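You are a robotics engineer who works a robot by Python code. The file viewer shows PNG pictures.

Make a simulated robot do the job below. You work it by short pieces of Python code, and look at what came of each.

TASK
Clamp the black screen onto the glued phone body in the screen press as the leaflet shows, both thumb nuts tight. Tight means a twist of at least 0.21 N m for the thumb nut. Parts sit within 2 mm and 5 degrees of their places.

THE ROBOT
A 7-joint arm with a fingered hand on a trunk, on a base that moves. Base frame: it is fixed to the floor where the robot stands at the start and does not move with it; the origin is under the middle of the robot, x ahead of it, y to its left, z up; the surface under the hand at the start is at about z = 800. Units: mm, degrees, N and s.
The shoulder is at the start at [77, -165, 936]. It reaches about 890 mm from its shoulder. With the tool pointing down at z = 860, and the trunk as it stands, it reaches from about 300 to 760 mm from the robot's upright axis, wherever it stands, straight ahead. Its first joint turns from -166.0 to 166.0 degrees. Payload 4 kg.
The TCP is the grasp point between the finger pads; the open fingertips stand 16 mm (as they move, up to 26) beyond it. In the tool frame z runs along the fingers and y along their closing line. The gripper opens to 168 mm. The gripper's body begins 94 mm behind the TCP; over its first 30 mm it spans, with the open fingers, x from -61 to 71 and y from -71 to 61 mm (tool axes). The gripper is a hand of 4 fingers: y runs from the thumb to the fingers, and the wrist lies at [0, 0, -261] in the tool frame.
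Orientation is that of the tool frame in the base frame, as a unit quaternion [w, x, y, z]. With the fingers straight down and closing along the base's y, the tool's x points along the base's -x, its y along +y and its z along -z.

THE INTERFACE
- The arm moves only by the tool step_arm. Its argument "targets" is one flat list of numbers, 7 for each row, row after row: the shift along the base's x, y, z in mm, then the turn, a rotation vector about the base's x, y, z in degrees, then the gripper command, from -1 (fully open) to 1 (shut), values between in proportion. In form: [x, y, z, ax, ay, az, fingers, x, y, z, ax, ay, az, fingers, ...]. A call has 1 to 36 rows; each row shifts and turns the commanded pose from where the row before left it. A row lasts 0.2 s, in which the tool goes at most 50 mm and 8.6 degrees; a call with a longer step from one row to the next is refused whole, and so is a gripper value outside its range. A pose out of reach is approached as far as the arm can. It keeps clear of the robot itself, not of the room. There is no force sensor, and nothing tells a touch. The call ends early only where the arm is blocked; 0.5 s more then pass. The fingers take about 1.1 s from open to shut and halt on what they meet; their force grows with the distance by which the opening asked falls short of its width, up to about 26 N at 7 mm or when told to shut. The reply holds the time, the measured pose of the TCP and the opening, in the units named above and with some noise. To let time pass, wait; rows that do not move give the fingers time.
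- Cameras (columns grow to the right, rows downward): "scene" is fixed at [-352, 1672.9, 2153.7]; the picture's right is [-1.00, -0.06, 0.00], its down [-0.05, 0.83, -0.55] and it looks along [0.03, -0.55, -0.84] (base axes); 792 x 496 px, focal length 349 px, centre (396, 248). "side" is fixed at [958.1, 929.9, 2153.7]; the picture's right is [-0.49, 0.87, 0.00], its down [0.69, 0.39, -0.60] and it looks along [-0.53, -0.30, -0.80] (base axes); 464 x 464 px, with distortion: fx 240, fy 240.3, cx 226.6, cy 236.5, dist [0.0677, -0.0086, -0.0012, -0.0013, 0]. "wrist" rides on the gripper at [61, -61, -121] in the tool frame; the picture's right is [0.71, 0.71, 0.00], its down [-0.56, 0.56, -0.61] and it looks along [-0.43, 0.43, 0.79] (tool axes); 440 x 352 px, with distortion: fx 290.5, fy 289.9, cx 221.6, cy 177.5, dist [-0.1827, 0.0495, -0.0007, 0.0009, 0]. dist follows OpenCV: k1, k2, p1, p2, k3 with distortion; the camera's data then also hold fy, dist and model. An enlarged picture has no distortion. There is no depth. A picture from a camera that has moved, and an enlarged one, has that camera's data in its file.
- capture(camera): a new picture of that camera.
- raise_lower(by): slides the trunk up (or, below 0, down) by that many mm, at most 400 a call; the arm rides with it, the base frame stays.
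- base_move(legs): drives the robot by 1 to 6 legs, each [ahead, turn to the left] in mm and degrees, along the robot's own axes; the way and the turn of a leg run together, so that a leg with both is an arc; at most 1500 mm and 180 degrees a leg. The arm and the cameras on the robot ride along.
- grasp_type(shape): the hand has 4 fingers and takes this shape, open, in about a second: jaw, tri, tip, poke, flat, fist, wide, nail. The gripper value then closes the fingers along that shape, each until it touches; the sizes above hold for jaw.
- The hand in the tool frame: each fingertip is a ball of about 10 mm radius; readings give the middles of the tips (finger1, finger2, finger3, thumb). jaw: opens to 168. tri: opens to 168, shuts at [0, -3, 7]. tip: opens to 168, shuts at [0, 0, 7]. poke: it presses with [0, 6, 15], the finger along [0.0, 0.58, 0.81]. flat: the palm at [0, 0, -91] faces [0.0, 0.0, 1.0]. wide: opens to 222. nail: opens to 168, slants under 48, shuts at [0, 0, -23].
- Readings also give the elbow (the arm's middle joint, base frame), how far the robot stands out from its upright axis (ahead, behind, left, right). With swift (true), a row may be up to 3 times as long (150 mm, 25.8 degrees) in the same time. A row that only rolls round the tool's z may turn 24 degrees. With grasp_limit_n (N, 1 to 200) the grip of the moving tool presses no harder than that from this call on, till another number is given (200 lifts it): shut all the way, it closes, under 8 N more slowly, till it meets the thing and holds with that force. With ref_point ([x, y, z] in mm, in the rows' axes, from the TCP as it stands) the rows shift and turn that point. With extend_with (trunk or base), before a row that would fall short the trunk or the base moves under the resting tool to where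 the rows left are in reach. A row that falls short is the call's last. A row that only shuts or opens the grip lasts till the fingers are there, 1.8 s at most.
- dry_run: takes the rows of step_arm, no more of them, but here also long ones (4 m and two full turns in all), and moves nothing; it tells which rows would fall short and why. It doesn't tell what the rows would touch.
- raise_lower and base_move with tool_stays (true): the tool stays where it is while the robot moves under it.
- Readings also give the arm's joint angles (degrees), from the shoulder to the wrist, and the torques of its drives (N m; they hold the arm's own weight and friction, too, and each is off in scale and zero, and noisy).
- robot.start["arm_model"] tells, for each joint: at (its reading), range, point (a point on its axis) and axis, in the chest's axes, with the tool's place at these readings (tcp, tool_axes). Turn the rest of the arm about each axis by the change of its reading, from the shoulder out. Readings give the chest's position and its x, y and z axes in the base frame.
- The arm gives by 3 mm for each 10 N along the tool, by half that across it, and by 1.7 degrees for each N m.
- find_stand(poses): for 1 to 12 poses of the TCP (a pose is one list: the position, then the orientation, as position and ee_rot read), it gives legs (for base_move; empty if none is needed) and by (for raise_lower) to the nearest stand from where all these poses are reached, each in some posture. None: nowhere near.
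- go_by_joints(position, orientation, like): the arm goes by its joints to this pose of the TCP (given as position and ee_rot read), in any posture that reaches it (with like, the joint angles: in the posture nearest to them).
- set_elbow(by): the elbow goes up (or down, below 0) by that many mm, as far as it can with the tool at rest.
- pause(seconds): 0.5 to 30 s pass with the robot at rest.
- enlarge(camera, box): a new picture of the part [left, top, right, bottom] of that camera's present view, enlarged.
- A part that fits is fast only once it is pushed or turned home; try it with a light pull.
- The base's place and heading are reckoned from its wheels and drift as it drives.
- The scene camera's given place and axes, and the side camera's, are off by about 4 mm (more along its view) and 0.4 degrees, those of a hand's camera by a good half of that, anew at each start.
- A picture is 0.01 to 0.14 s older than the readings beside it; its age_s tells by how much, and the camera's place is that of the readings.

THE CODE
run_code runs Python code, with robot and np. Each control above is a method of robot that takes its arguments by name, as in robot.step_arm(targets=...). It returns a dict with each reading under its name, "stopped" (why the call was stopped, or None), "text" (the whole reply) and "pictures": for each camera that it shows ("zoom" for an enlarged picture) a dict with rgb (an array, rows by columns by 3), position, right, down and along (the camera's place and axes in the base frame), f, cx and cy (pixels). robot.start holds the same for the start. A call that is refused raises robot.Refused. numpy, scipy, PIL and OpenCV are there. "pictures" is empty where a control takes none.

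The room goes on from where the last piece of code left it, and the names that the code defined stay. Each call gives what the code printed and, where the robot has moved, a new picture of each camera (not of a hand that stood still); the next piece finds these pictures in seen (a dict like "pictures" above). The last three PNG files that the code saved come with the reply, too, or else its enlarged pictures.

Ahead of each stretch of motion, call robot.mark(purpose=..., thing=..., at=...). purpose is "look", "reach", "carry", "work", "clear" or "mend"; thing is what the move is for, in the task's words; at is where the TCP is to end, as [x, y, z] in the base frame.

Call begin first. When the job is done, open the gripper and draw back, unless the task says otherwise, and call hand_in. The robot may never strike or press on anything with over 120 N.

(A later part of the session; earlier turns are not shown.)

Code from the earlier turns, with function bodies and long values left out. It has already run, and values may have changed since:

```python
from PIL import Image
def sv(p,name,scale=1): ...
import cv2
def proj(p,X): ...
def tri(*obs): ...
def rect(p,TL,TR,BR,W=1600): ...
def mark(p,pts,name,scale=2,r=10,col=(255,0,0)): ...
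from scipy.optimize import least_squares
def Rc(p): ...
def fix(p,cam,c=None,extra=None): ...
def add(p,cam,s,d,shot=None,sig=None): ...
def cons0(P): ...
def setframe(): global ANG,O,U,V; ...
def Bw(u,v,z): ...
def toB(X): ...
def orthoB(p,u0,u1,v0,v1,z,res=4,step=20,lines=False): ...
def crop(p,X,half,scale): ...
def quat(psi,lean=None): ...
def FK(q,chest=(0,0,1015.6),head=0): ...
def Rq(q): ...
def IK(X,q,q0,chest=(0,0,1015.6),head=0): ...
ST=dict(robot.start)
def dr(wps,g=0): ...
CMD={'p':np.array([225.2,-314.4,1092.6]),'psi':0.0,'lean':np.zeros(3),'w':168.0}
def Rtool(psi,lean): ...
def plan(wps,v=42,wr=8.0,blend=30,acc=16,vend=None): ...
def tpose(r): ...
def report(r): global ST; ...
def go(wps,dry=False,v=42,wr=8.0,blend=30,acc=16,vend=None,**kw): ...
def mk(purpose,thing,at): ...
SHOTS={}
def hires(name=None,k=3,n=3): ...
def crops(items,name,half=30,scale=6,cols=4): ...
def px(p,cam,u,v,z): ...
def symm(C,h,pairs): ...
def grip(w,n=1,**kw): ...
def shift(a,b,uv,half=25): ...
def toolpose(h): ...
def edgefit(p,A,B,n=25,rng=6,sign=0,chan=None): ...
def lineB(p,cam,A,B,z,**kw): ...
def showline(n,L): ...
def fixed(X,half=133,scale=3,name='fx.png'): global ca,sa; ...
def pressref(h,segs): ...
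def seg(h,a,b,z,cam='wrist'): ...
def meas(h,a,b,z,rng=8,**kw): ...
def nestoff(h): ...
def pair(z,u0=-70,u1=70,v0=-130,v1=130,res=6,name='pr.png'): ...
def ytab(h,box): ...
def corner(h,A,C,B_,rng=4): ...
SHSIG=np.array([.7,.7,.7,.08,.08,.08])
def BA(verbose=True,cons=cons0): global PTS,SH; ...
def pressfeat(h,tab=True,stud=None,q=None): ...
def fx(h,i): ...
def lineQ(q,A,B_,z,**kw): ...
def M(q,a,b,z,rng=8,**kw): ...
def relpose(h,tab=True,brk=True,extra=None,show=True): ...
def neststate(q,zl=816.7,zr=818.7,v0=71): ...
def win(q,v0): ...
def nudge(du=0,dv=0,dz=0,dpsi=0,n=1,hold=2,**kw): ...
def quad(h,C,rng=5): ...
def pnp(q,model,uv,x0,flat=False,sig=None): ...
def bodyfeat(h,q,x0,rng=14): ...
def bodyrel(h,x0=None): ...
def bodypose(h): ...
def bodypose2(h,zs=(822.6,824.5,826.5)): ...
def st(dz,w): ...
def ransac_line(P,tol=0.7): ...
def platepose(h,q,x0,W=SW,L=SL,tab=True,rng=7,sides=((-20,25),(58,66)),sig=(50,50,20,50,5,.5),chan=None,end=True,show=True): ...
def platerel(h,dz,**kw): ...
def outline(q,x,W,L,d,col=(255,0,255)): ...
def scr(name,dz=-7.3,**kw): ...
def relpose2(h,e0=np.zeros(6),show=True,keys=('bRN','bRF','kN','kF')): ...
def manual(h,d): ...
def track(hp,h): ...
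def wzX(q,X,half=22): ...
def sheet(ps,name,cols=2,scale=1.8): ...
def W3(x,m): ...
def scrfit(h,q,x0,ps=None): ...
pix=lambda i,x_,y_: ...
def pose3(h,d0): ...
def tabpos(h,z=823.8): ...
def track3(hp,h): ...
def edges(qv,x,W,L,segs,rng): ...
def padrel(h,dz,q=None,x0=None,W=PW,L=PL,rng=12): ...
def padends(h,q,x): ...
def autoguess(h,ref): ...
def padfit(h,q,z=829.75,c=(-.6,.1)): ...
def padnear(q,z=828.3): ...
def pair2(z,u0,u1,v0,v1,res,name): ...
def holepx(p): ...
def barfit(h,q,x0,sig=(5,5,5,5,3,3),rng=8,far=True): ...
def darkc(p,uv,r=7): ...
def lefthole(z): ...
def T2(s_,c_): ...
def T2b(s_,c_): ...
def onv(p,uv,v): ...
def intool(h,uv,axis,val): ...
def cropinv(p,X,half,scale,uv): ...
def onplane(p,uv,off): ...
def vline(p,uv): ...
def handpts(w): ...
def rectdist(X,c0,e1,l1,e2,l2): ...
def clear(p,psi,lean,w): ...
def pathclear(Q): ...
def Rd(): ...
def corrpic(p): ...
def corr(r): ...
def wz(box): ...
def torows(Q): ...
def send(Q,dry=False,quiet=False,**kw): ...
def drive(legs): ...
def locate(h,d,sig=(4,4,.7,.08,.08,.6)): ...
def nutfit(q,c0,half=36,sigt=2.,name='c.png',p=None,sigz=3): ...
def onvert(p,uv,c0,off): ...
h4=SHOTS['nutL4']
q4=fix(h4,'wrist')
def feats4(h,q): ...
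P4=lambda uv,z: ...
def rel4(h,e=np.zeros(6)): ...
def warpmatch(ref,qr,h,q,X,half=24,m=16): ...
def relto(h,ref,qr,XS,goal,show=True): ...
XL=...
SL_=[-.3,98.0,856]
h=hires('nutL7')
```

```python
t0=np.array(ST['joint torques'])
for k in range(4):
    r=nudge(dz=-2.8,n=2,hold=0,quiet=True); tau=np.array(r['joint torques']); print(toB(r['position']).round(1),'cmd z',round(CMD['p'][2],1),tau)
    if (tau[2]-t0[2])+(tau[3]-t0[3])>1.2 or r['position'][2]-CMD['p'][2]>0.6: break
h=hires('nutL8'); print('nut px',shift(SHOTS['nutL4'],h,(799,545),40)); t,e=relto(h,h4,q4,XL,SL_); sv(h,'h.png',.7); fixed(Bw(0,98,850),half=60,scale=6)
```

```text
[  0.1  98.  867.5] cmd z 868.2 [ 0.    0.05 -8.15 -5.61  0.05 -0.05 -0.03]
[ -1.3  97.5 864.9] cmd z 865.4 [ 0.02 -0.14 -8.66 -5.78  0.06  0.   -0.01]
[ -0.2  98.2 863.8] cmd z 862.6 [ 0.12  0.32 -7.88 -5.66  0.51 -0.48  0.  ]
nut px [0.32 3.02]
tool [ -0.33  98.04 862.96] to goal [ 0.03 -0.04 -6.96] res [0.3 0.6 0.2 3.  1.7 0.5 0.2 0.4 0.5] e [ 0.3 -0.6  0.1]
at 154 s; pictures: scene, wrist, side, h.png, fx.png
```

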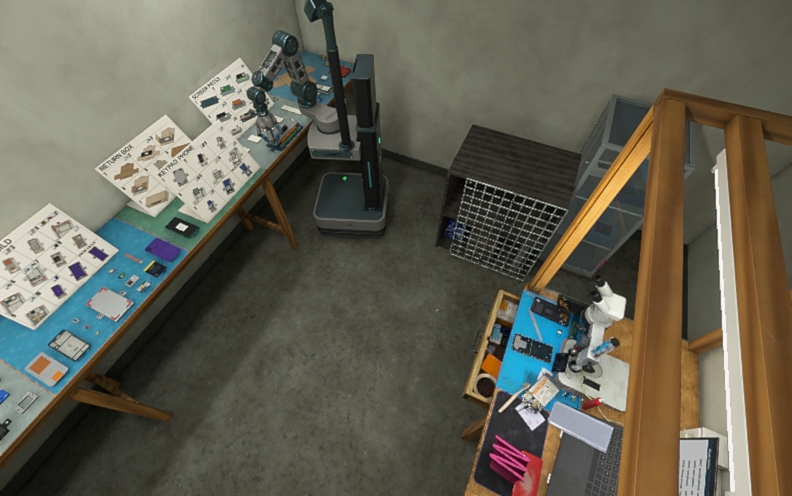

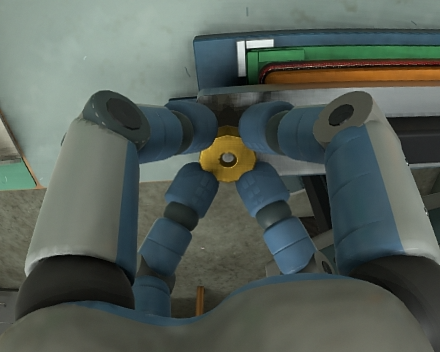

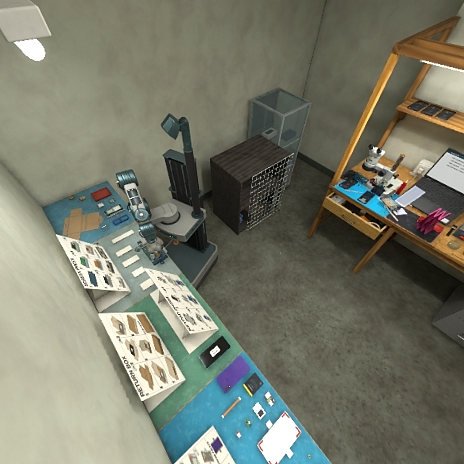

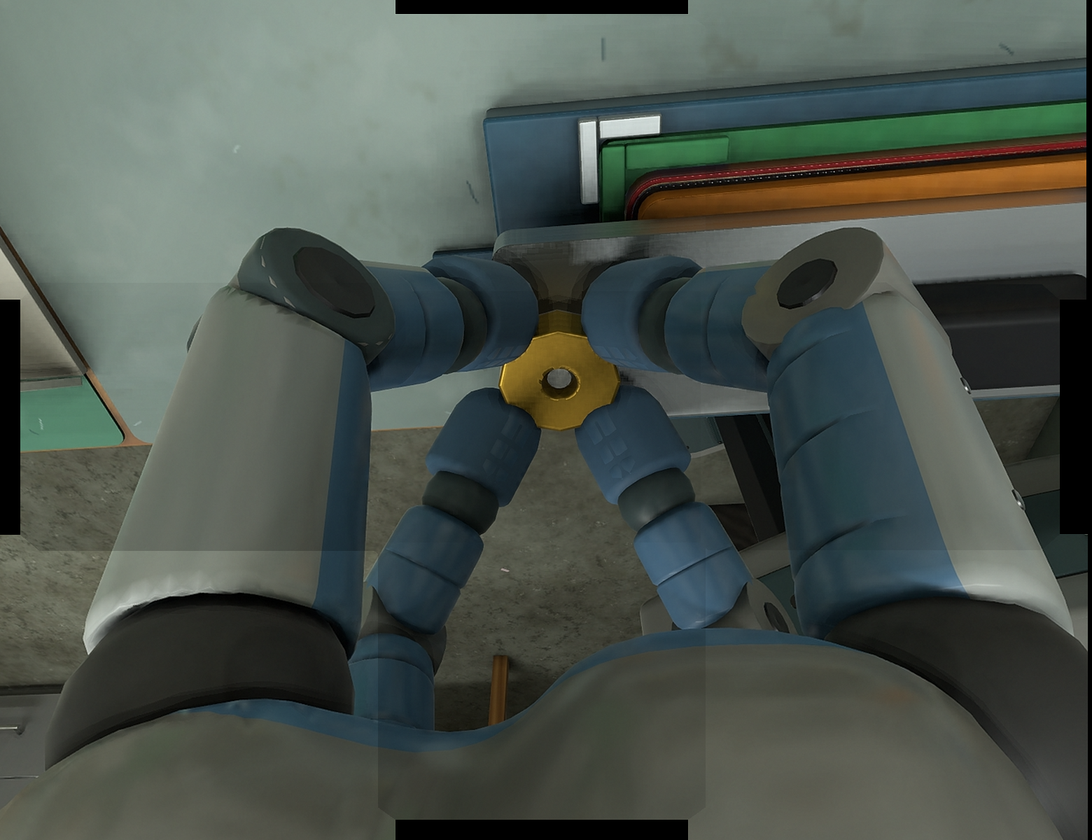

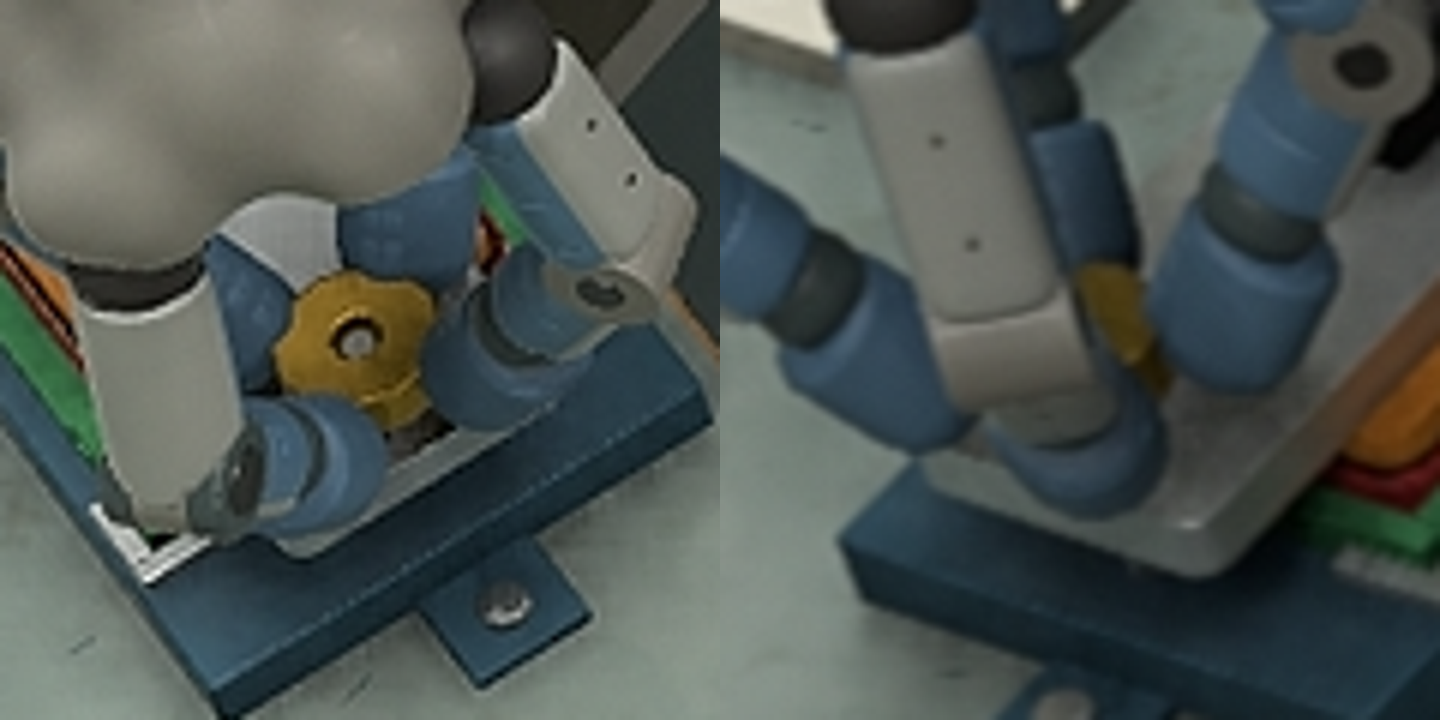

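```python
def roll(dpsi,rate=20,w=None,dz=0,hold=0,**kw):
    n=max(1,int(np.ceil(abs(dpsi)/rate))); a=np.r_[CMD['p'],CMD['psi'],CMD['lean'],CMD['w'] if w is None else w]
    st=np.ones(n+(1 if n>2 else 0)); 
    if n>2: st[0]=st[-1]=.5
    s=np.r_[0,np.cumsum(st)/st.sum(),[1]*hold]; Q=np.array([a+np.r_[0,0,dz*t,dpsi*t,0,0,0,0] for t in s]); return send(Q,**kw)
mk('work','thumb nut',CMD['p']-[0,0,5])
r=roll(-90,rate=15)
h=hires('nutL9'); q=fix(h,'wrist'); print('nut px',shift(SHOTS['nutL8'],h,(799,545),40)); t,e=relto(h,h4,q4,XL,SL_); sv(h,'h.png',.7)
```

```text
t 156.3 stop None | B [ -0.2  99.5 862.2] err [ 0.8 -1.1 -0.4] psi 19.45 / 19.59 lean [0.11 0.02 0.  ] w 27.8
  q [25.8, -80.6, -3.8, 132.5, -0.1, 51.3, -54.6] tau [-0.31, -0.59, -6.29, -4.02, 0.25, 0.14, 0.06] chest [79.5, -0.8, 1011.6]
  tips [[21.4, 0.3, 6.4], [-0.3, 20.3, 5.0], [-20.0, -0.1, 5.2], [0.0, -19.9, 5.9]]
nut px [-0.15  1.17]
tool [  0.06  98.31 860.84] to goal [-0.36 -0.31 -4.84] res [0.2] e [ 1.2 -0.3  0.2]
at 156 s; pictures: scene, wrist, side, h.png
```

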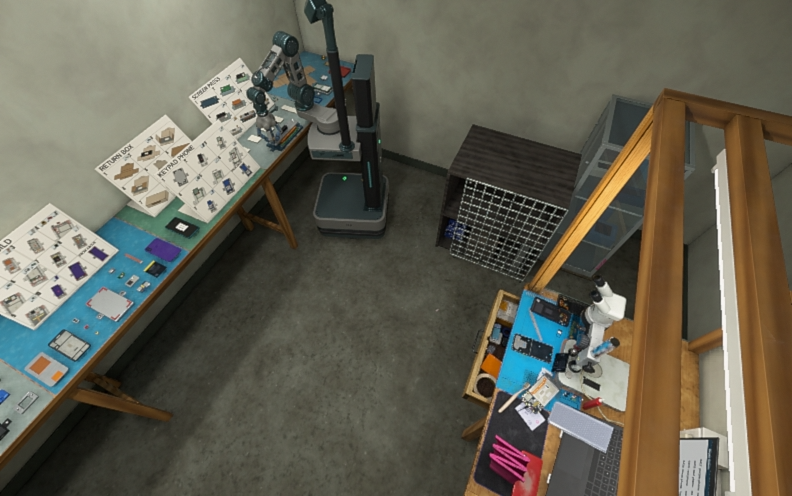

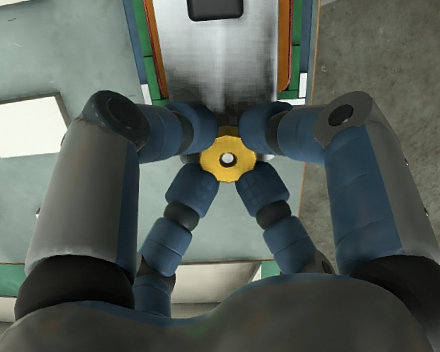

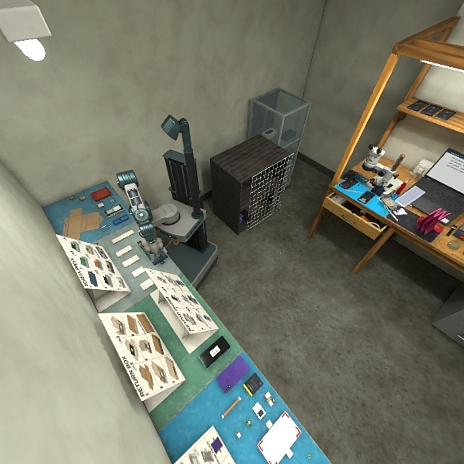

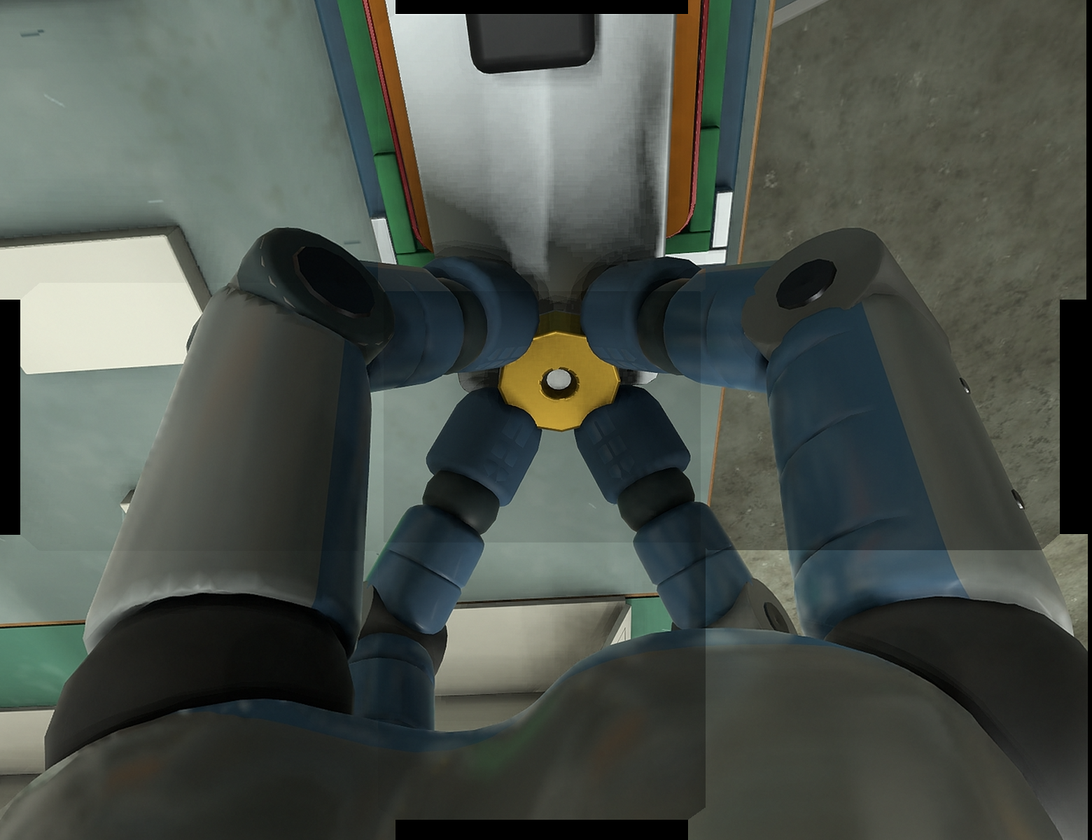

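```python
def tipgap(q,name='c.png',show=True):
    """height of the stud's tip over the nut's top, from the two circles on their common axis"""
    t,R=toolpose(q); p=wzX(q,t+[0,0,-4.5],15); g=cv2.GaussianBlur(p['rgb'].astype(np.float32),(0,0),1.2)
    gx=cv2.Sobel(g,cv2.CV_32F,1,0,ksize=3); gy=cv2.Sobel(g,cv2.CV_32F,0,1,ksize=3)
    sat=(g[...,0]-g[...,2])/(g[...,0]+1); m=((sat<.22)&(g.sum(2)>150)).astype(np.uint8)
    im=Image.fromarray(p['rgb']).resize((1100,880),Image.BICUBIC); im.save(name); return p
p=tipgap(q)
```

```text
at 156 s; pictures: c.png
```

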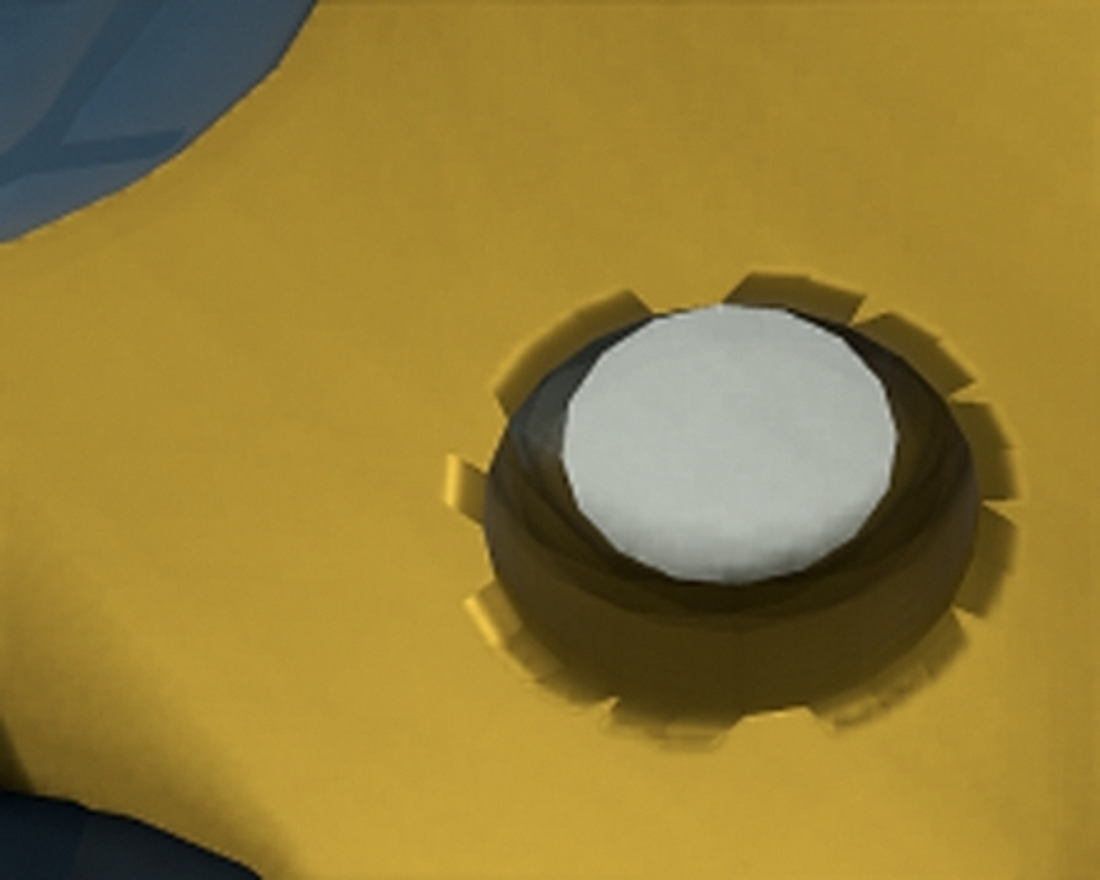

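```python
print(ST["joints allow a turn about the tool's z of"])
r=roll(-210,rate=22); print(ST["joints allow a turn about the tool's z of"])
h=hires('nutL10'); q=fix(h,'wrist'); print('nut px',shift(SHOTS['nutL8'],h,(799,545),40)); p=tipgap(q); sv(h,'h.png',.7)
```

```text
[230.0, -110.0]
t 159.0 stop None | B [ -0.6  97.8 863.5] err [ 0.4 -2.8  0.9] psi -190.55 / -190.41 lean [0.01 0.11 0.  ] w 27.5
  q [14.9, -67.7, -10.5, 139.3, -0.2, 51.2, 153.4] tau [-0.39, -0.13, -5.41, -5.53, 0.16, 0.12, -0.02] chest [79.5, -0.7, 1011.3]
  tips [[21.4, 0.3, 6.4], [-0.7, 20.2, 6.6], [-20.0, -0.1, 5.2], [0.0, -19.9, 5.9]]
[20.0, -320.0]
nut px [-0.99 -1.74]
at 159 s; pictures: scene, wrist, side, c.png, h.png
```

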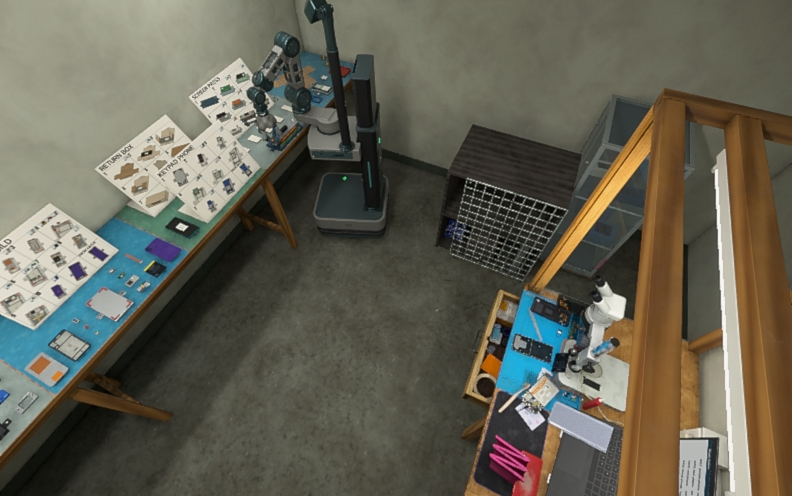

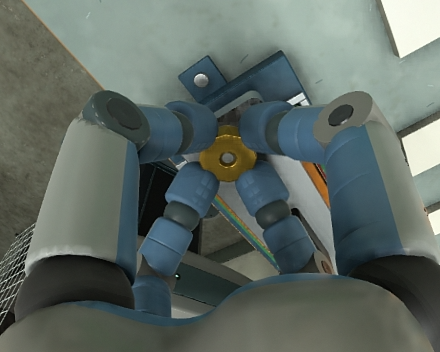

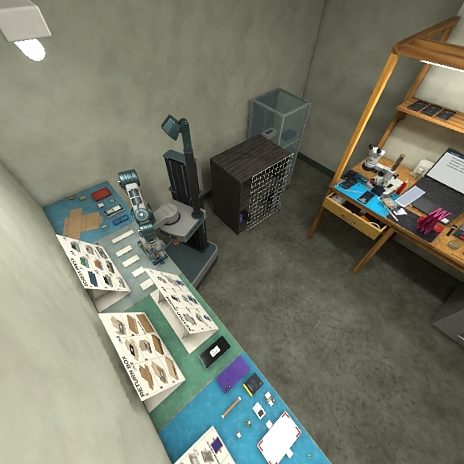

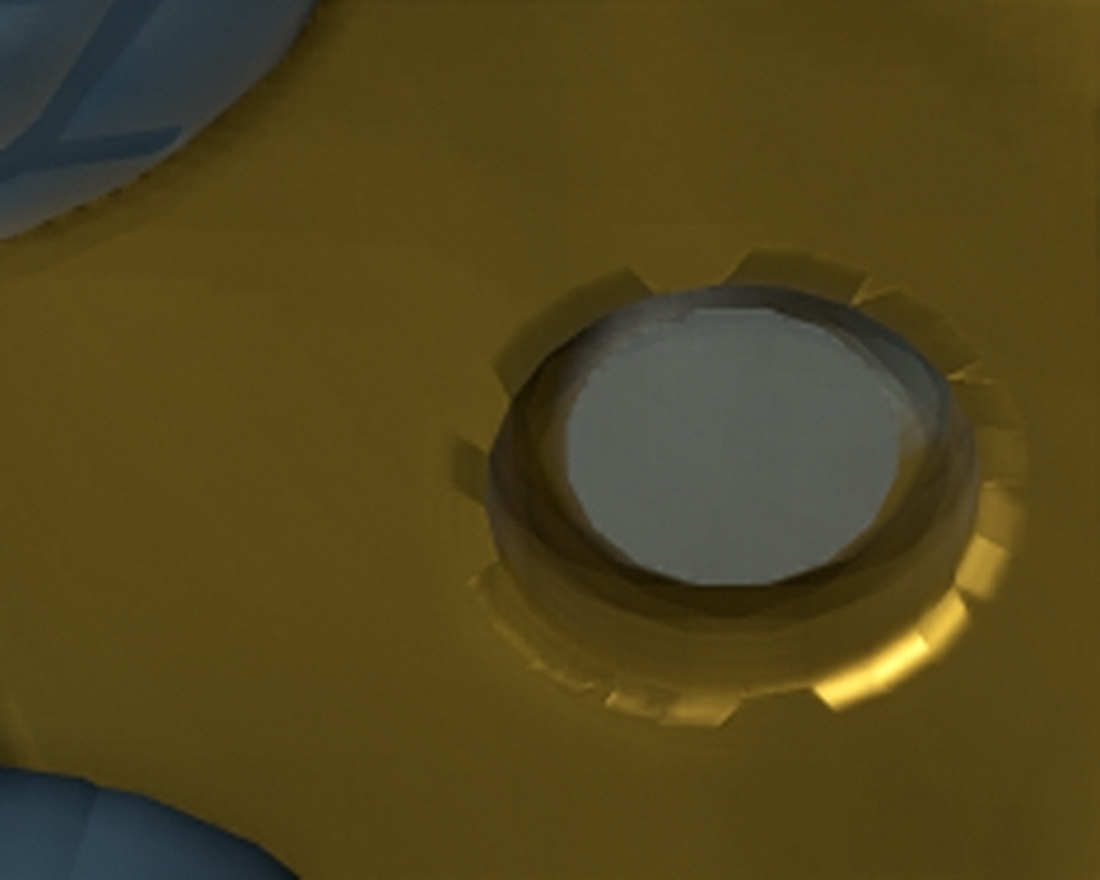

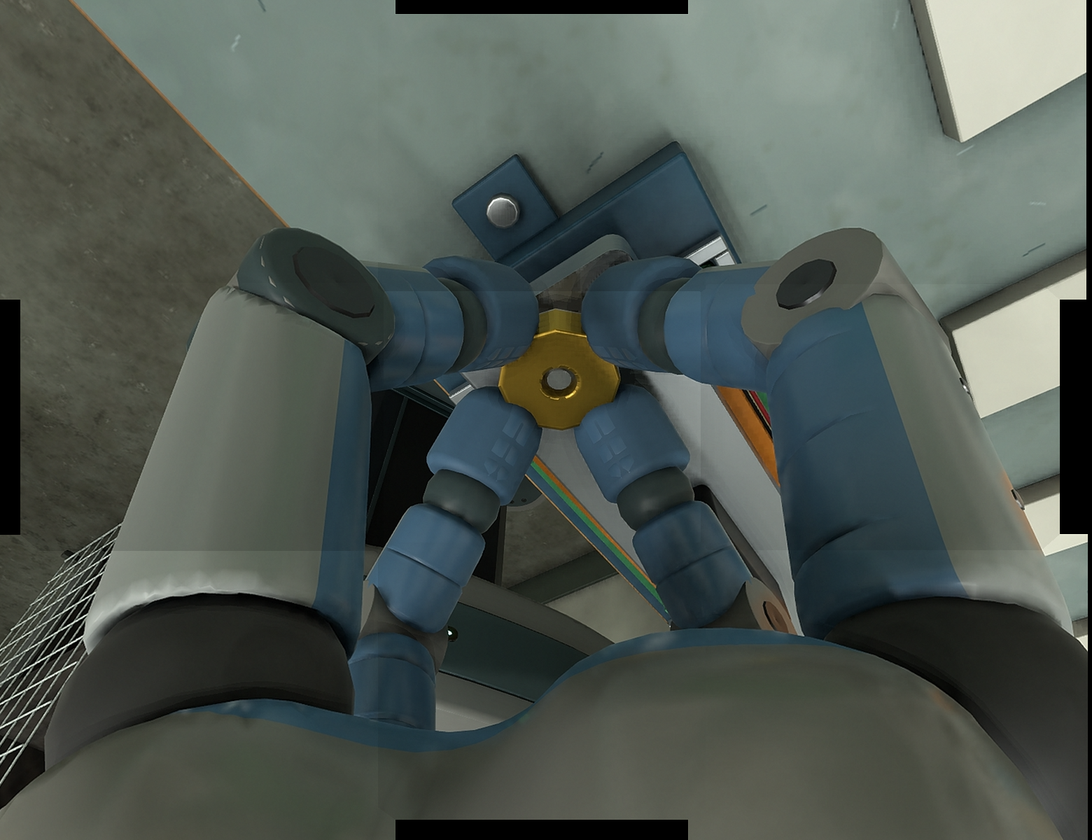

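```python
def rollQ(a,dpsi,rate=24):
    n=int(np.ceil(abs(dpsi)/rate+.5)); st=np.ones(n); st[-1]=.5 if n>1 else 1
    s=np.cumsum(st)/st.sum(); return [a+np.r_[0,0,0,dpsi*t,0,0,0,0] for t in s]
def now(): return np.r_[CMD['p'],CMD['psi'],CMD['lean'],CMD['w']]
def wind(back,dz=0,du=0,dv=0,wo=42,**kw):
    """let go, wind the wrist back, set the height"""
    a=now(); Q=[a.copy()]; a[7]=wo; Q.append(a.copy()); a[:3]+=du*U+dv*V+[0,0,dz]; Q.append(a.copy()); Q+=rollQ(a,back); return send(np.array(Q),quiet=True,**kw)
def stroke(fwd,wc=24,**kw):
    a=now(); Q=[a.copy()]
    if a[7]!=wc: a[7]=wc; Q.append(a.copy()); Q.append(a.copy())
    Q+=rollQ(a,-fwd); return send(np.array(Q),quiet=True,**kw)
def st():
    print('t',ST['time'],'B',toB(ST['position']).round(1),'cmd',toB(CMD['p']).round(1),'psi',round(tpose(ST)[0],1),'/',round(CMD['psi'],1),'w',ST['width'],'q',ST['joint angles'],'tau',ST['joint torques'],'chest z',ST['chest position'][2])
wind(300,dz=1.6); st()
h=hires('nutL11'); q=fix(h,'wrist'); tp=toB(toolpose(h)[0]); x=nutfit(q,[tp[0],tp[1],tp[2]-6.5],sigt=.5); print('rel',(x[:3]-tp).round(2)); sv(h,'h.png',.7)
```

```text
t 163.1 B [ -0.1  97.8 863.3] cmd [ -1.  100.6 864.2] psi 109.8 / 109.6 w 43.6 q [25.8, -81.2, -4.0, 132.6, 0.4, 51.5, -144.8] tau [0.14, -0.44, -7.13, -5.55, 0.16, -0.05, -0.02] chest z 1011.3
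nut top [ -2.22  98.17 854.18] corner at -0.6 axis tilt u,v [-0.3  0.6] n 76 rms 0.71
rel [-1.47  0.07 -6.92]
at 163 s; pictures: scene, wrist, side, c.png, h.png
```

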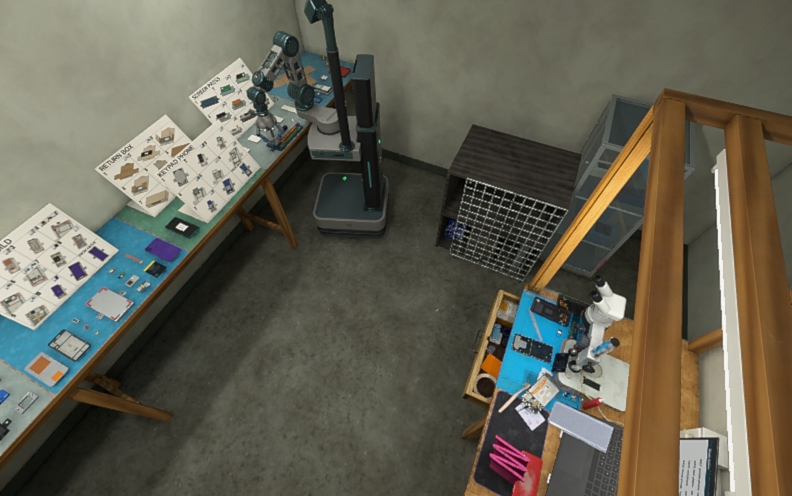

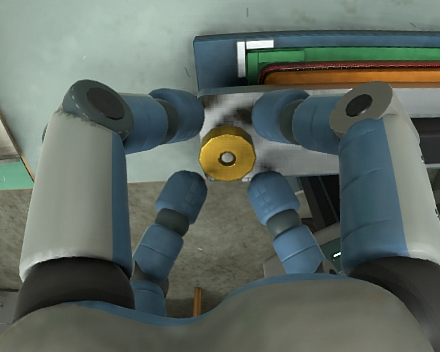

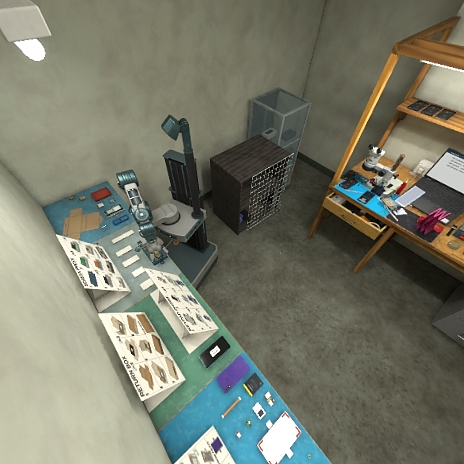

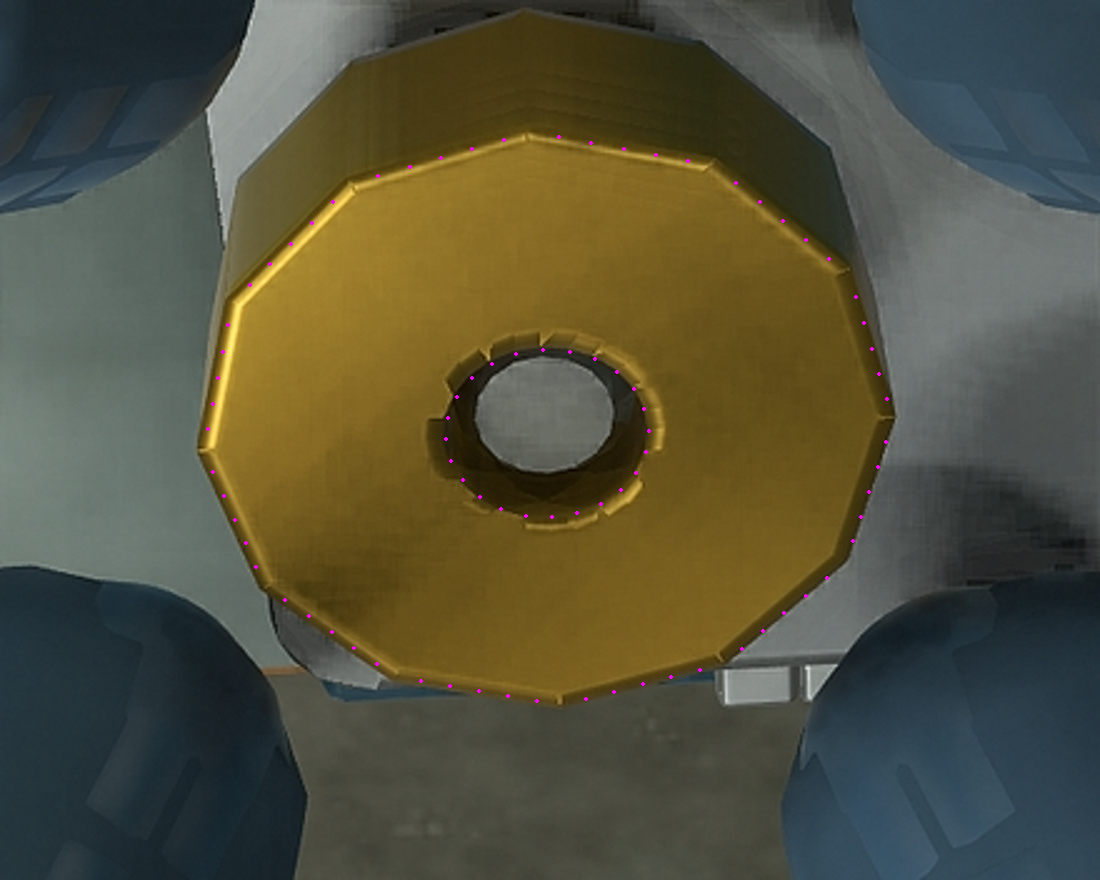

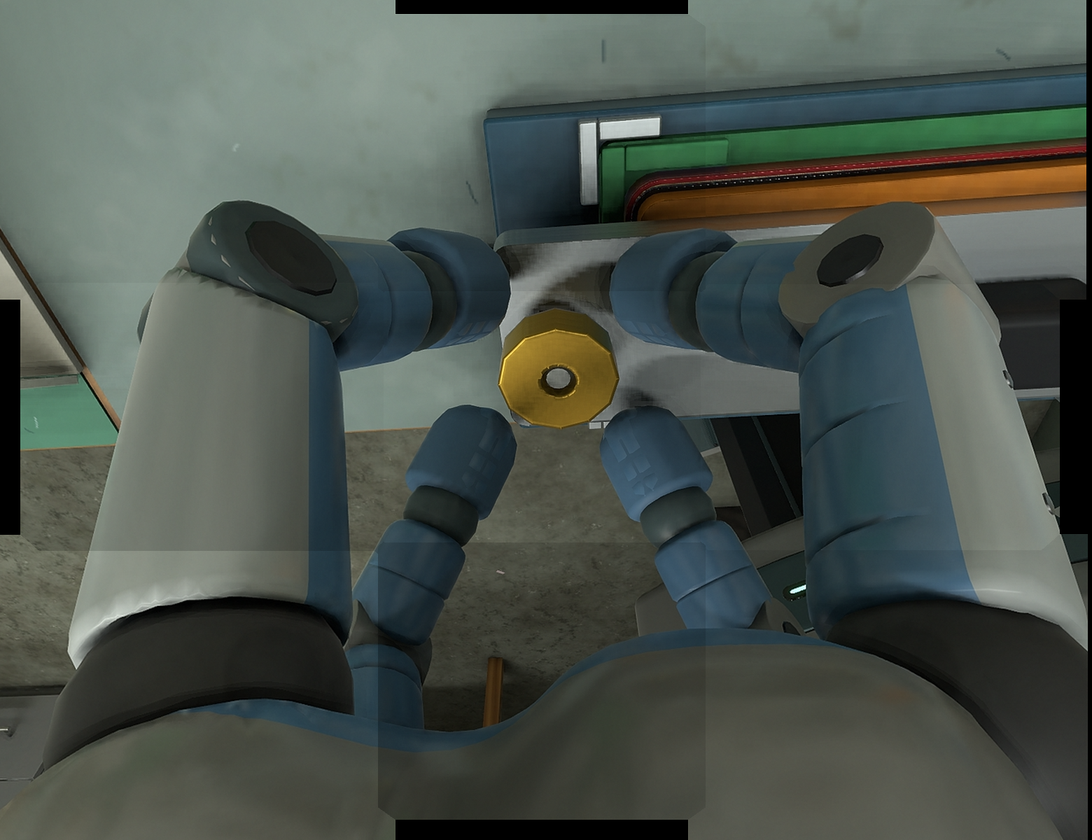

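```python
t,e=relto(h,h4,q4,XL,SL_)
stroke(310); st()
wind(300,dz=-0.9); st()
stroke(300); st()
h=hires('nutL12'); q=fix(h,'wrist'); p=tipgap(q); sv(h,'h.png',.7); fixed(Bw(0,98,850),half=60,scale=6)
```

```text
tool [ -0.23  97.83 863.04] to goal [-0.07  0.17 -7.04] res [0.4 0.5 0.1 2.8 1.6 0.7 0.1 0.4 0.5] e [ 0.4 -0.5  1.9]
t 168.0 B [ -0.3  98.3 862.1] cmd [ -1.  100.6 864.2] psi -200.0 / -200.4 w 28.6 q [17.9, -71.5, -8.6, 137.4, -0.2, 51.3, 163.8] tau [-0.1, 0.18, -8.48, -8.38, 0.2, 0.02, -0.04] chest z 1010.3
t 172.9 B [ -0.5  98.7 862.5] cmd [ -1.  100.6 863.3] psi 99.7 / 99.6 w 42.8 q [26.5, -81.7, -3.4, 132.0, 0.1, 51.5, -134.5] tau [-0.39, 0.03, -6.95, -5.49, 0.06, -0.07, -0.02] chest z 1010.3
t 177.2 B [ -0.8  98.4 861.2] cmd [ -1.  100.6 863.3] psi -200.6 / -200.4 w 29.0 q [18.7, -72.5, -8.1, 137.4, -0.1, 50.5, 164.3] tau [-0.02, 1.13, -6.85, -7.56, 0.64, -0.36, 0.03] chest z 1011.5
at 177 s; pictures: scene, wrist, side, c.png, h.png, fx.png
```

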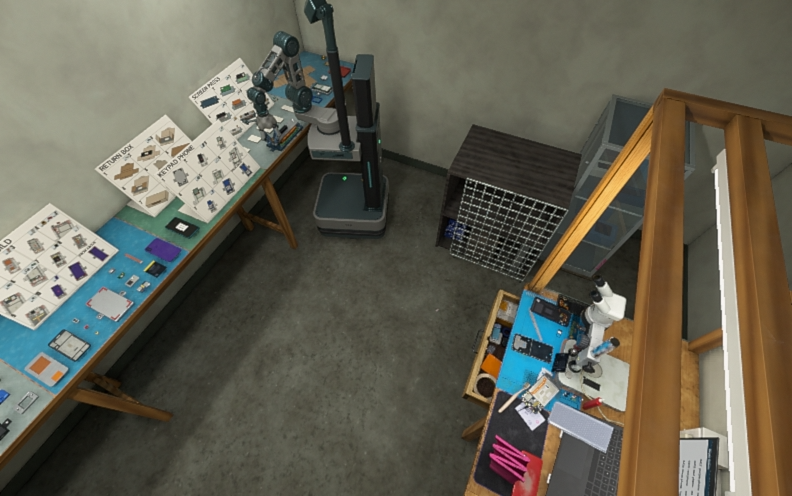

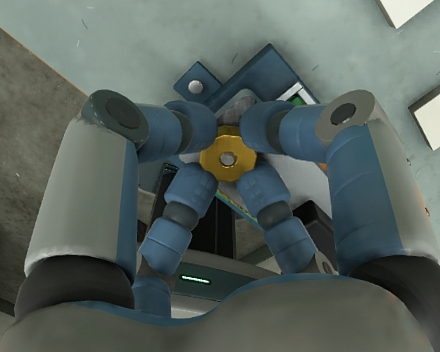

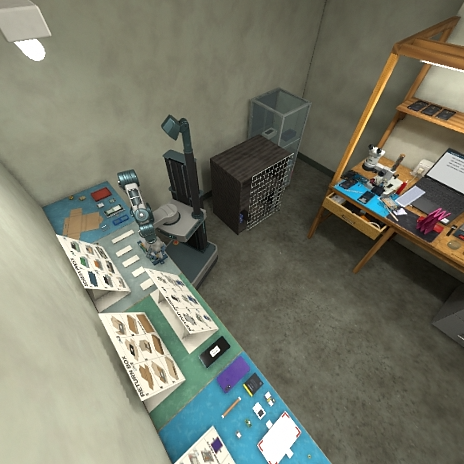

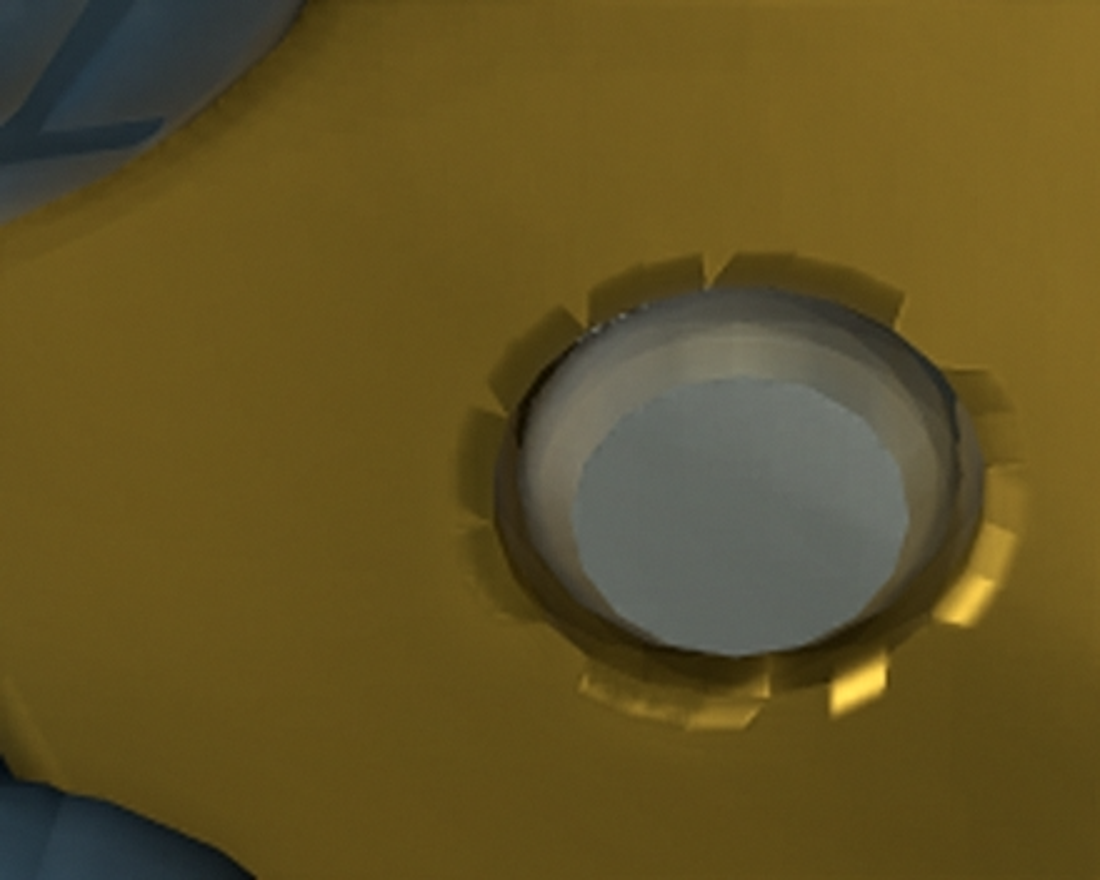

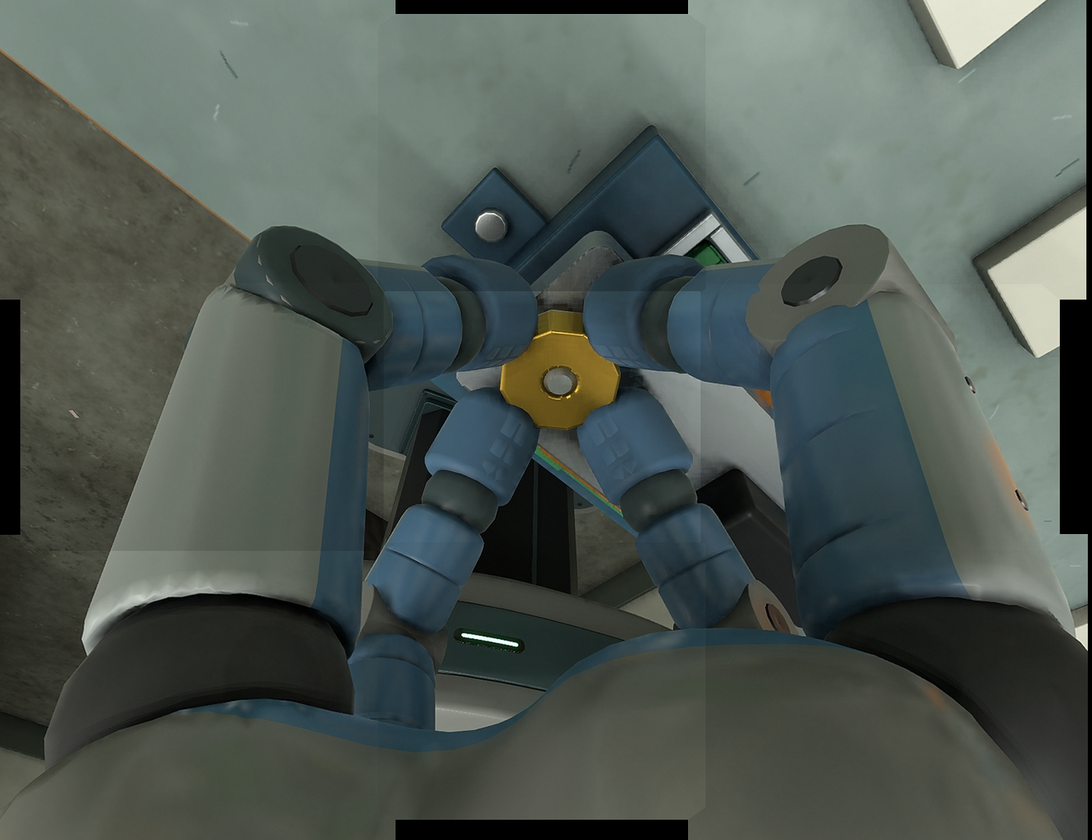

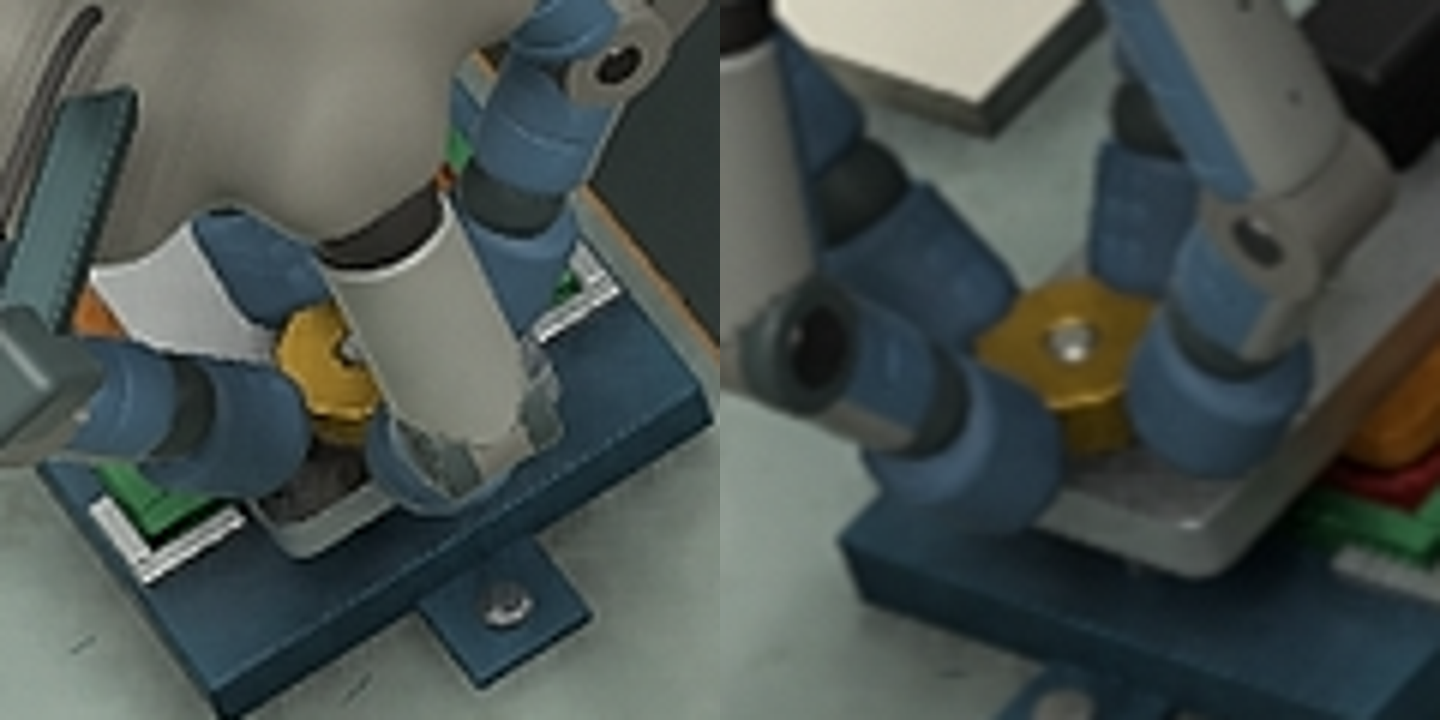

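```python
import inspect
mk('work','left thumb nut',CMD['p']+[0,0,-1])
wind(300,dz=-1.0); st()
stroke(300); st()
h=hires('nutL13'); q=fix(h,'wrist'); p=tipgap(q)
```

```text
t 181.3 B [ -1.1  98.4 861.4] cmd [ -1.  100.6 862.3] psi 100.0 / 99.6 w 40.9 q [26.8, -81.8, -3.1, 132.1, -0.1, 50.9, -134.9] tau [-0.4, 0.44, -6.85, -5.86, -0.03, 0.11, -0.05] chest z 1011.5
t 185.2 B [ -0.7  98.7 860.8] cmd [ -1.  100.6 862.3] psi -200.5 / -200.4 w 25.2 q [18.8, -72.5, -7.7, 137.0, -0.3, 50.9, 164.4] tau [-0.24, -0.22, -6.82, -6.26, 0.2, 0.11, -0.02] chest z 1010.3
at 185 s; pictures: scene, wrist, side, c.png
```

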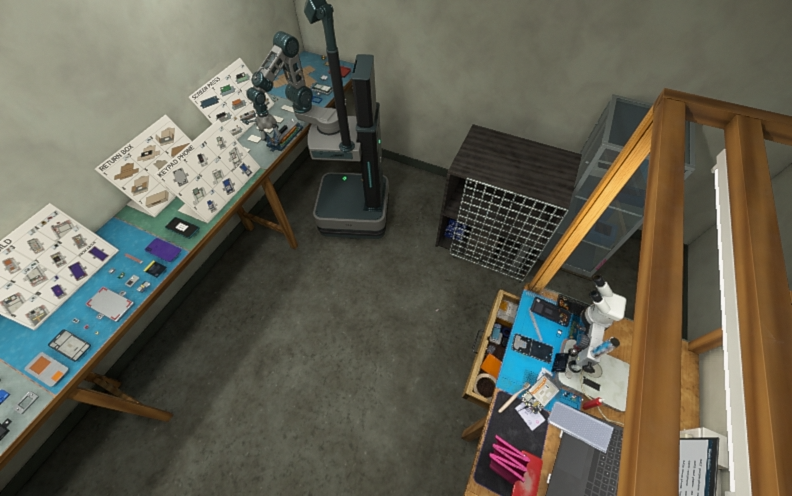

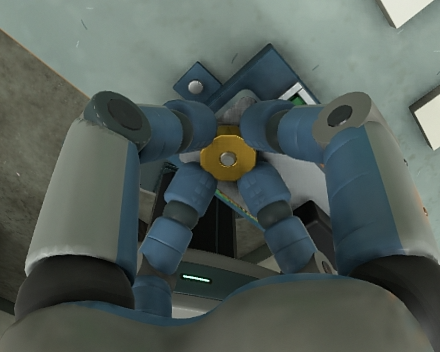

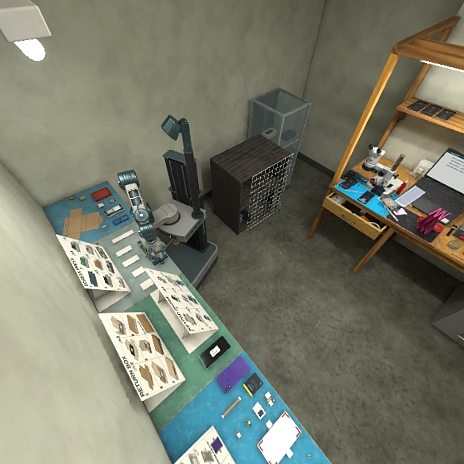

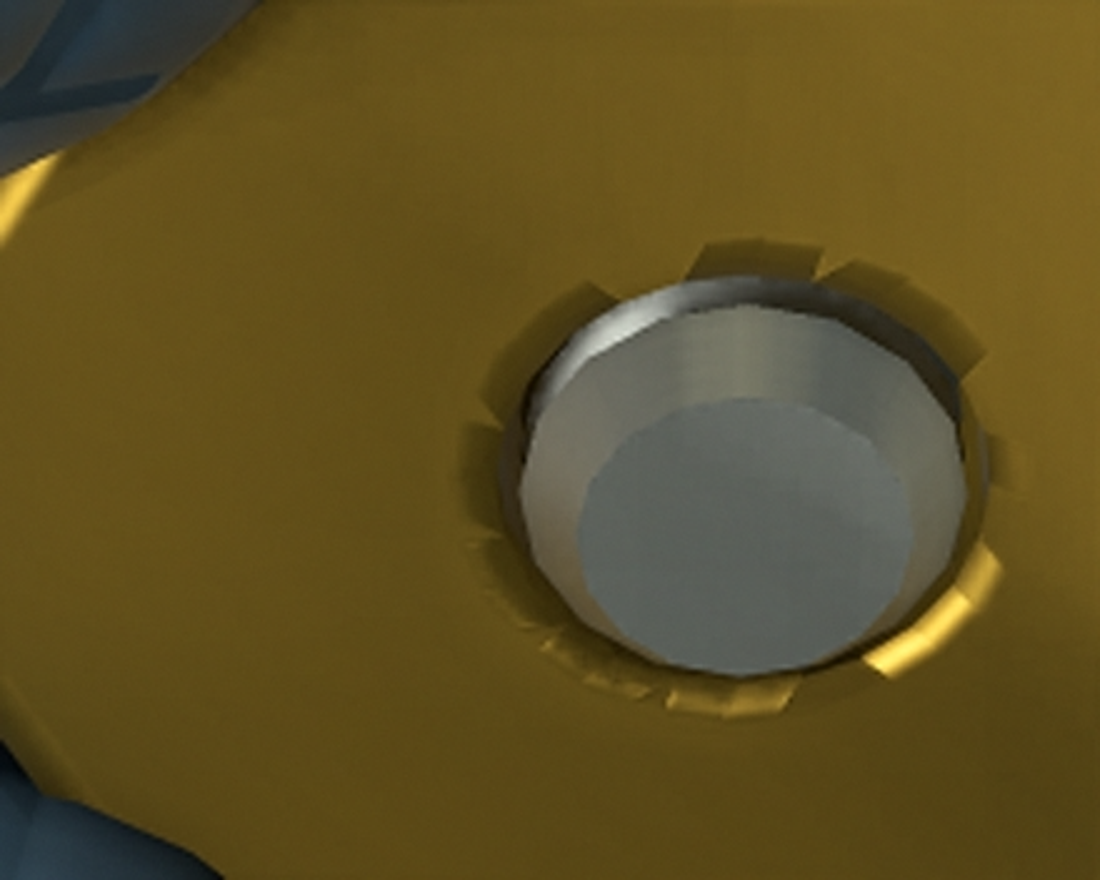

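```python
print(ST['fingertips'])
mk('work','left thumb nut',CMD['p']+[0,0,-1.5])
wind(300,dz=-1.5); st()
stroke(180); st(); print(ST['fingertips'])
for k in range(2):
    if abs(ST['joint torques'][6])>0.14: break
    stroke(60); st()
h=hires('nutL14'); q=fix(h,'wrist'); p=tipgap(q)
```

```text
[[22.1, -0.3, 7.0], [0.2, 23.0, 7.2], [-22.0, 0.4, 6.8], [-0.2, -21.9, 7.4]]
t 189.1 B [ -0.6  97.9 860.4] cmd [ -1.  100.6 860.8] psi 100.0 / 99.6 w 42.2 q [26.9, -81.8, -3.0, 132.1, 0.0, 50.9, -135.0] tau [-0.13, 0.06, -7.45, -5.3, -0.03, -0.04, 0.03] chest z 1010.3
t 192.1 B [ -0.3  98.7 859.2] cmd [ -1.  100.6 860.8] psi -80.7 / -80.4 w 29.5 q [24.1, -79.1, -4.5, 134.2, 0.2, 50.2, 45.4] tau [-0.09, -0.51, -7.14, -5.67, -0.56, 0.39, -0.03] chest z 1012.2
[[22.0, -0.1, 6.3], [0.3, 21.8, 6.5], [-21.5, 0.3, 6.7], [0.5, -22.2, 4.8]]
t 193.6 B [ -0.5  98.6 859.1] cmd [ -1.  100.6 860.8] psi -140.1 / -140.4 w 29.5 q [20.3, -74.4, -6.6, 136.4, -0.1, 50.2, 104.3] tau [-0.01, 0.01, -7.97, -7.35, 0.08, 0.08, -0.05] chest z 1012.2
t 195.3 B [ -0.8  98.7 859.4] cmd [ -1.  100.6 860.8] psi -200.2 / -200.4 w 28.3 q [18.6, -72.8, -7.8, 137.6, 0.2, 50.1, 164.2] tau [0.14, 0.19, -8.05, -7.95, 0.34, 0.06, 0.03] chest z 1012.2
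at 197 s; pictures: scene, wrist, side, c.png
```

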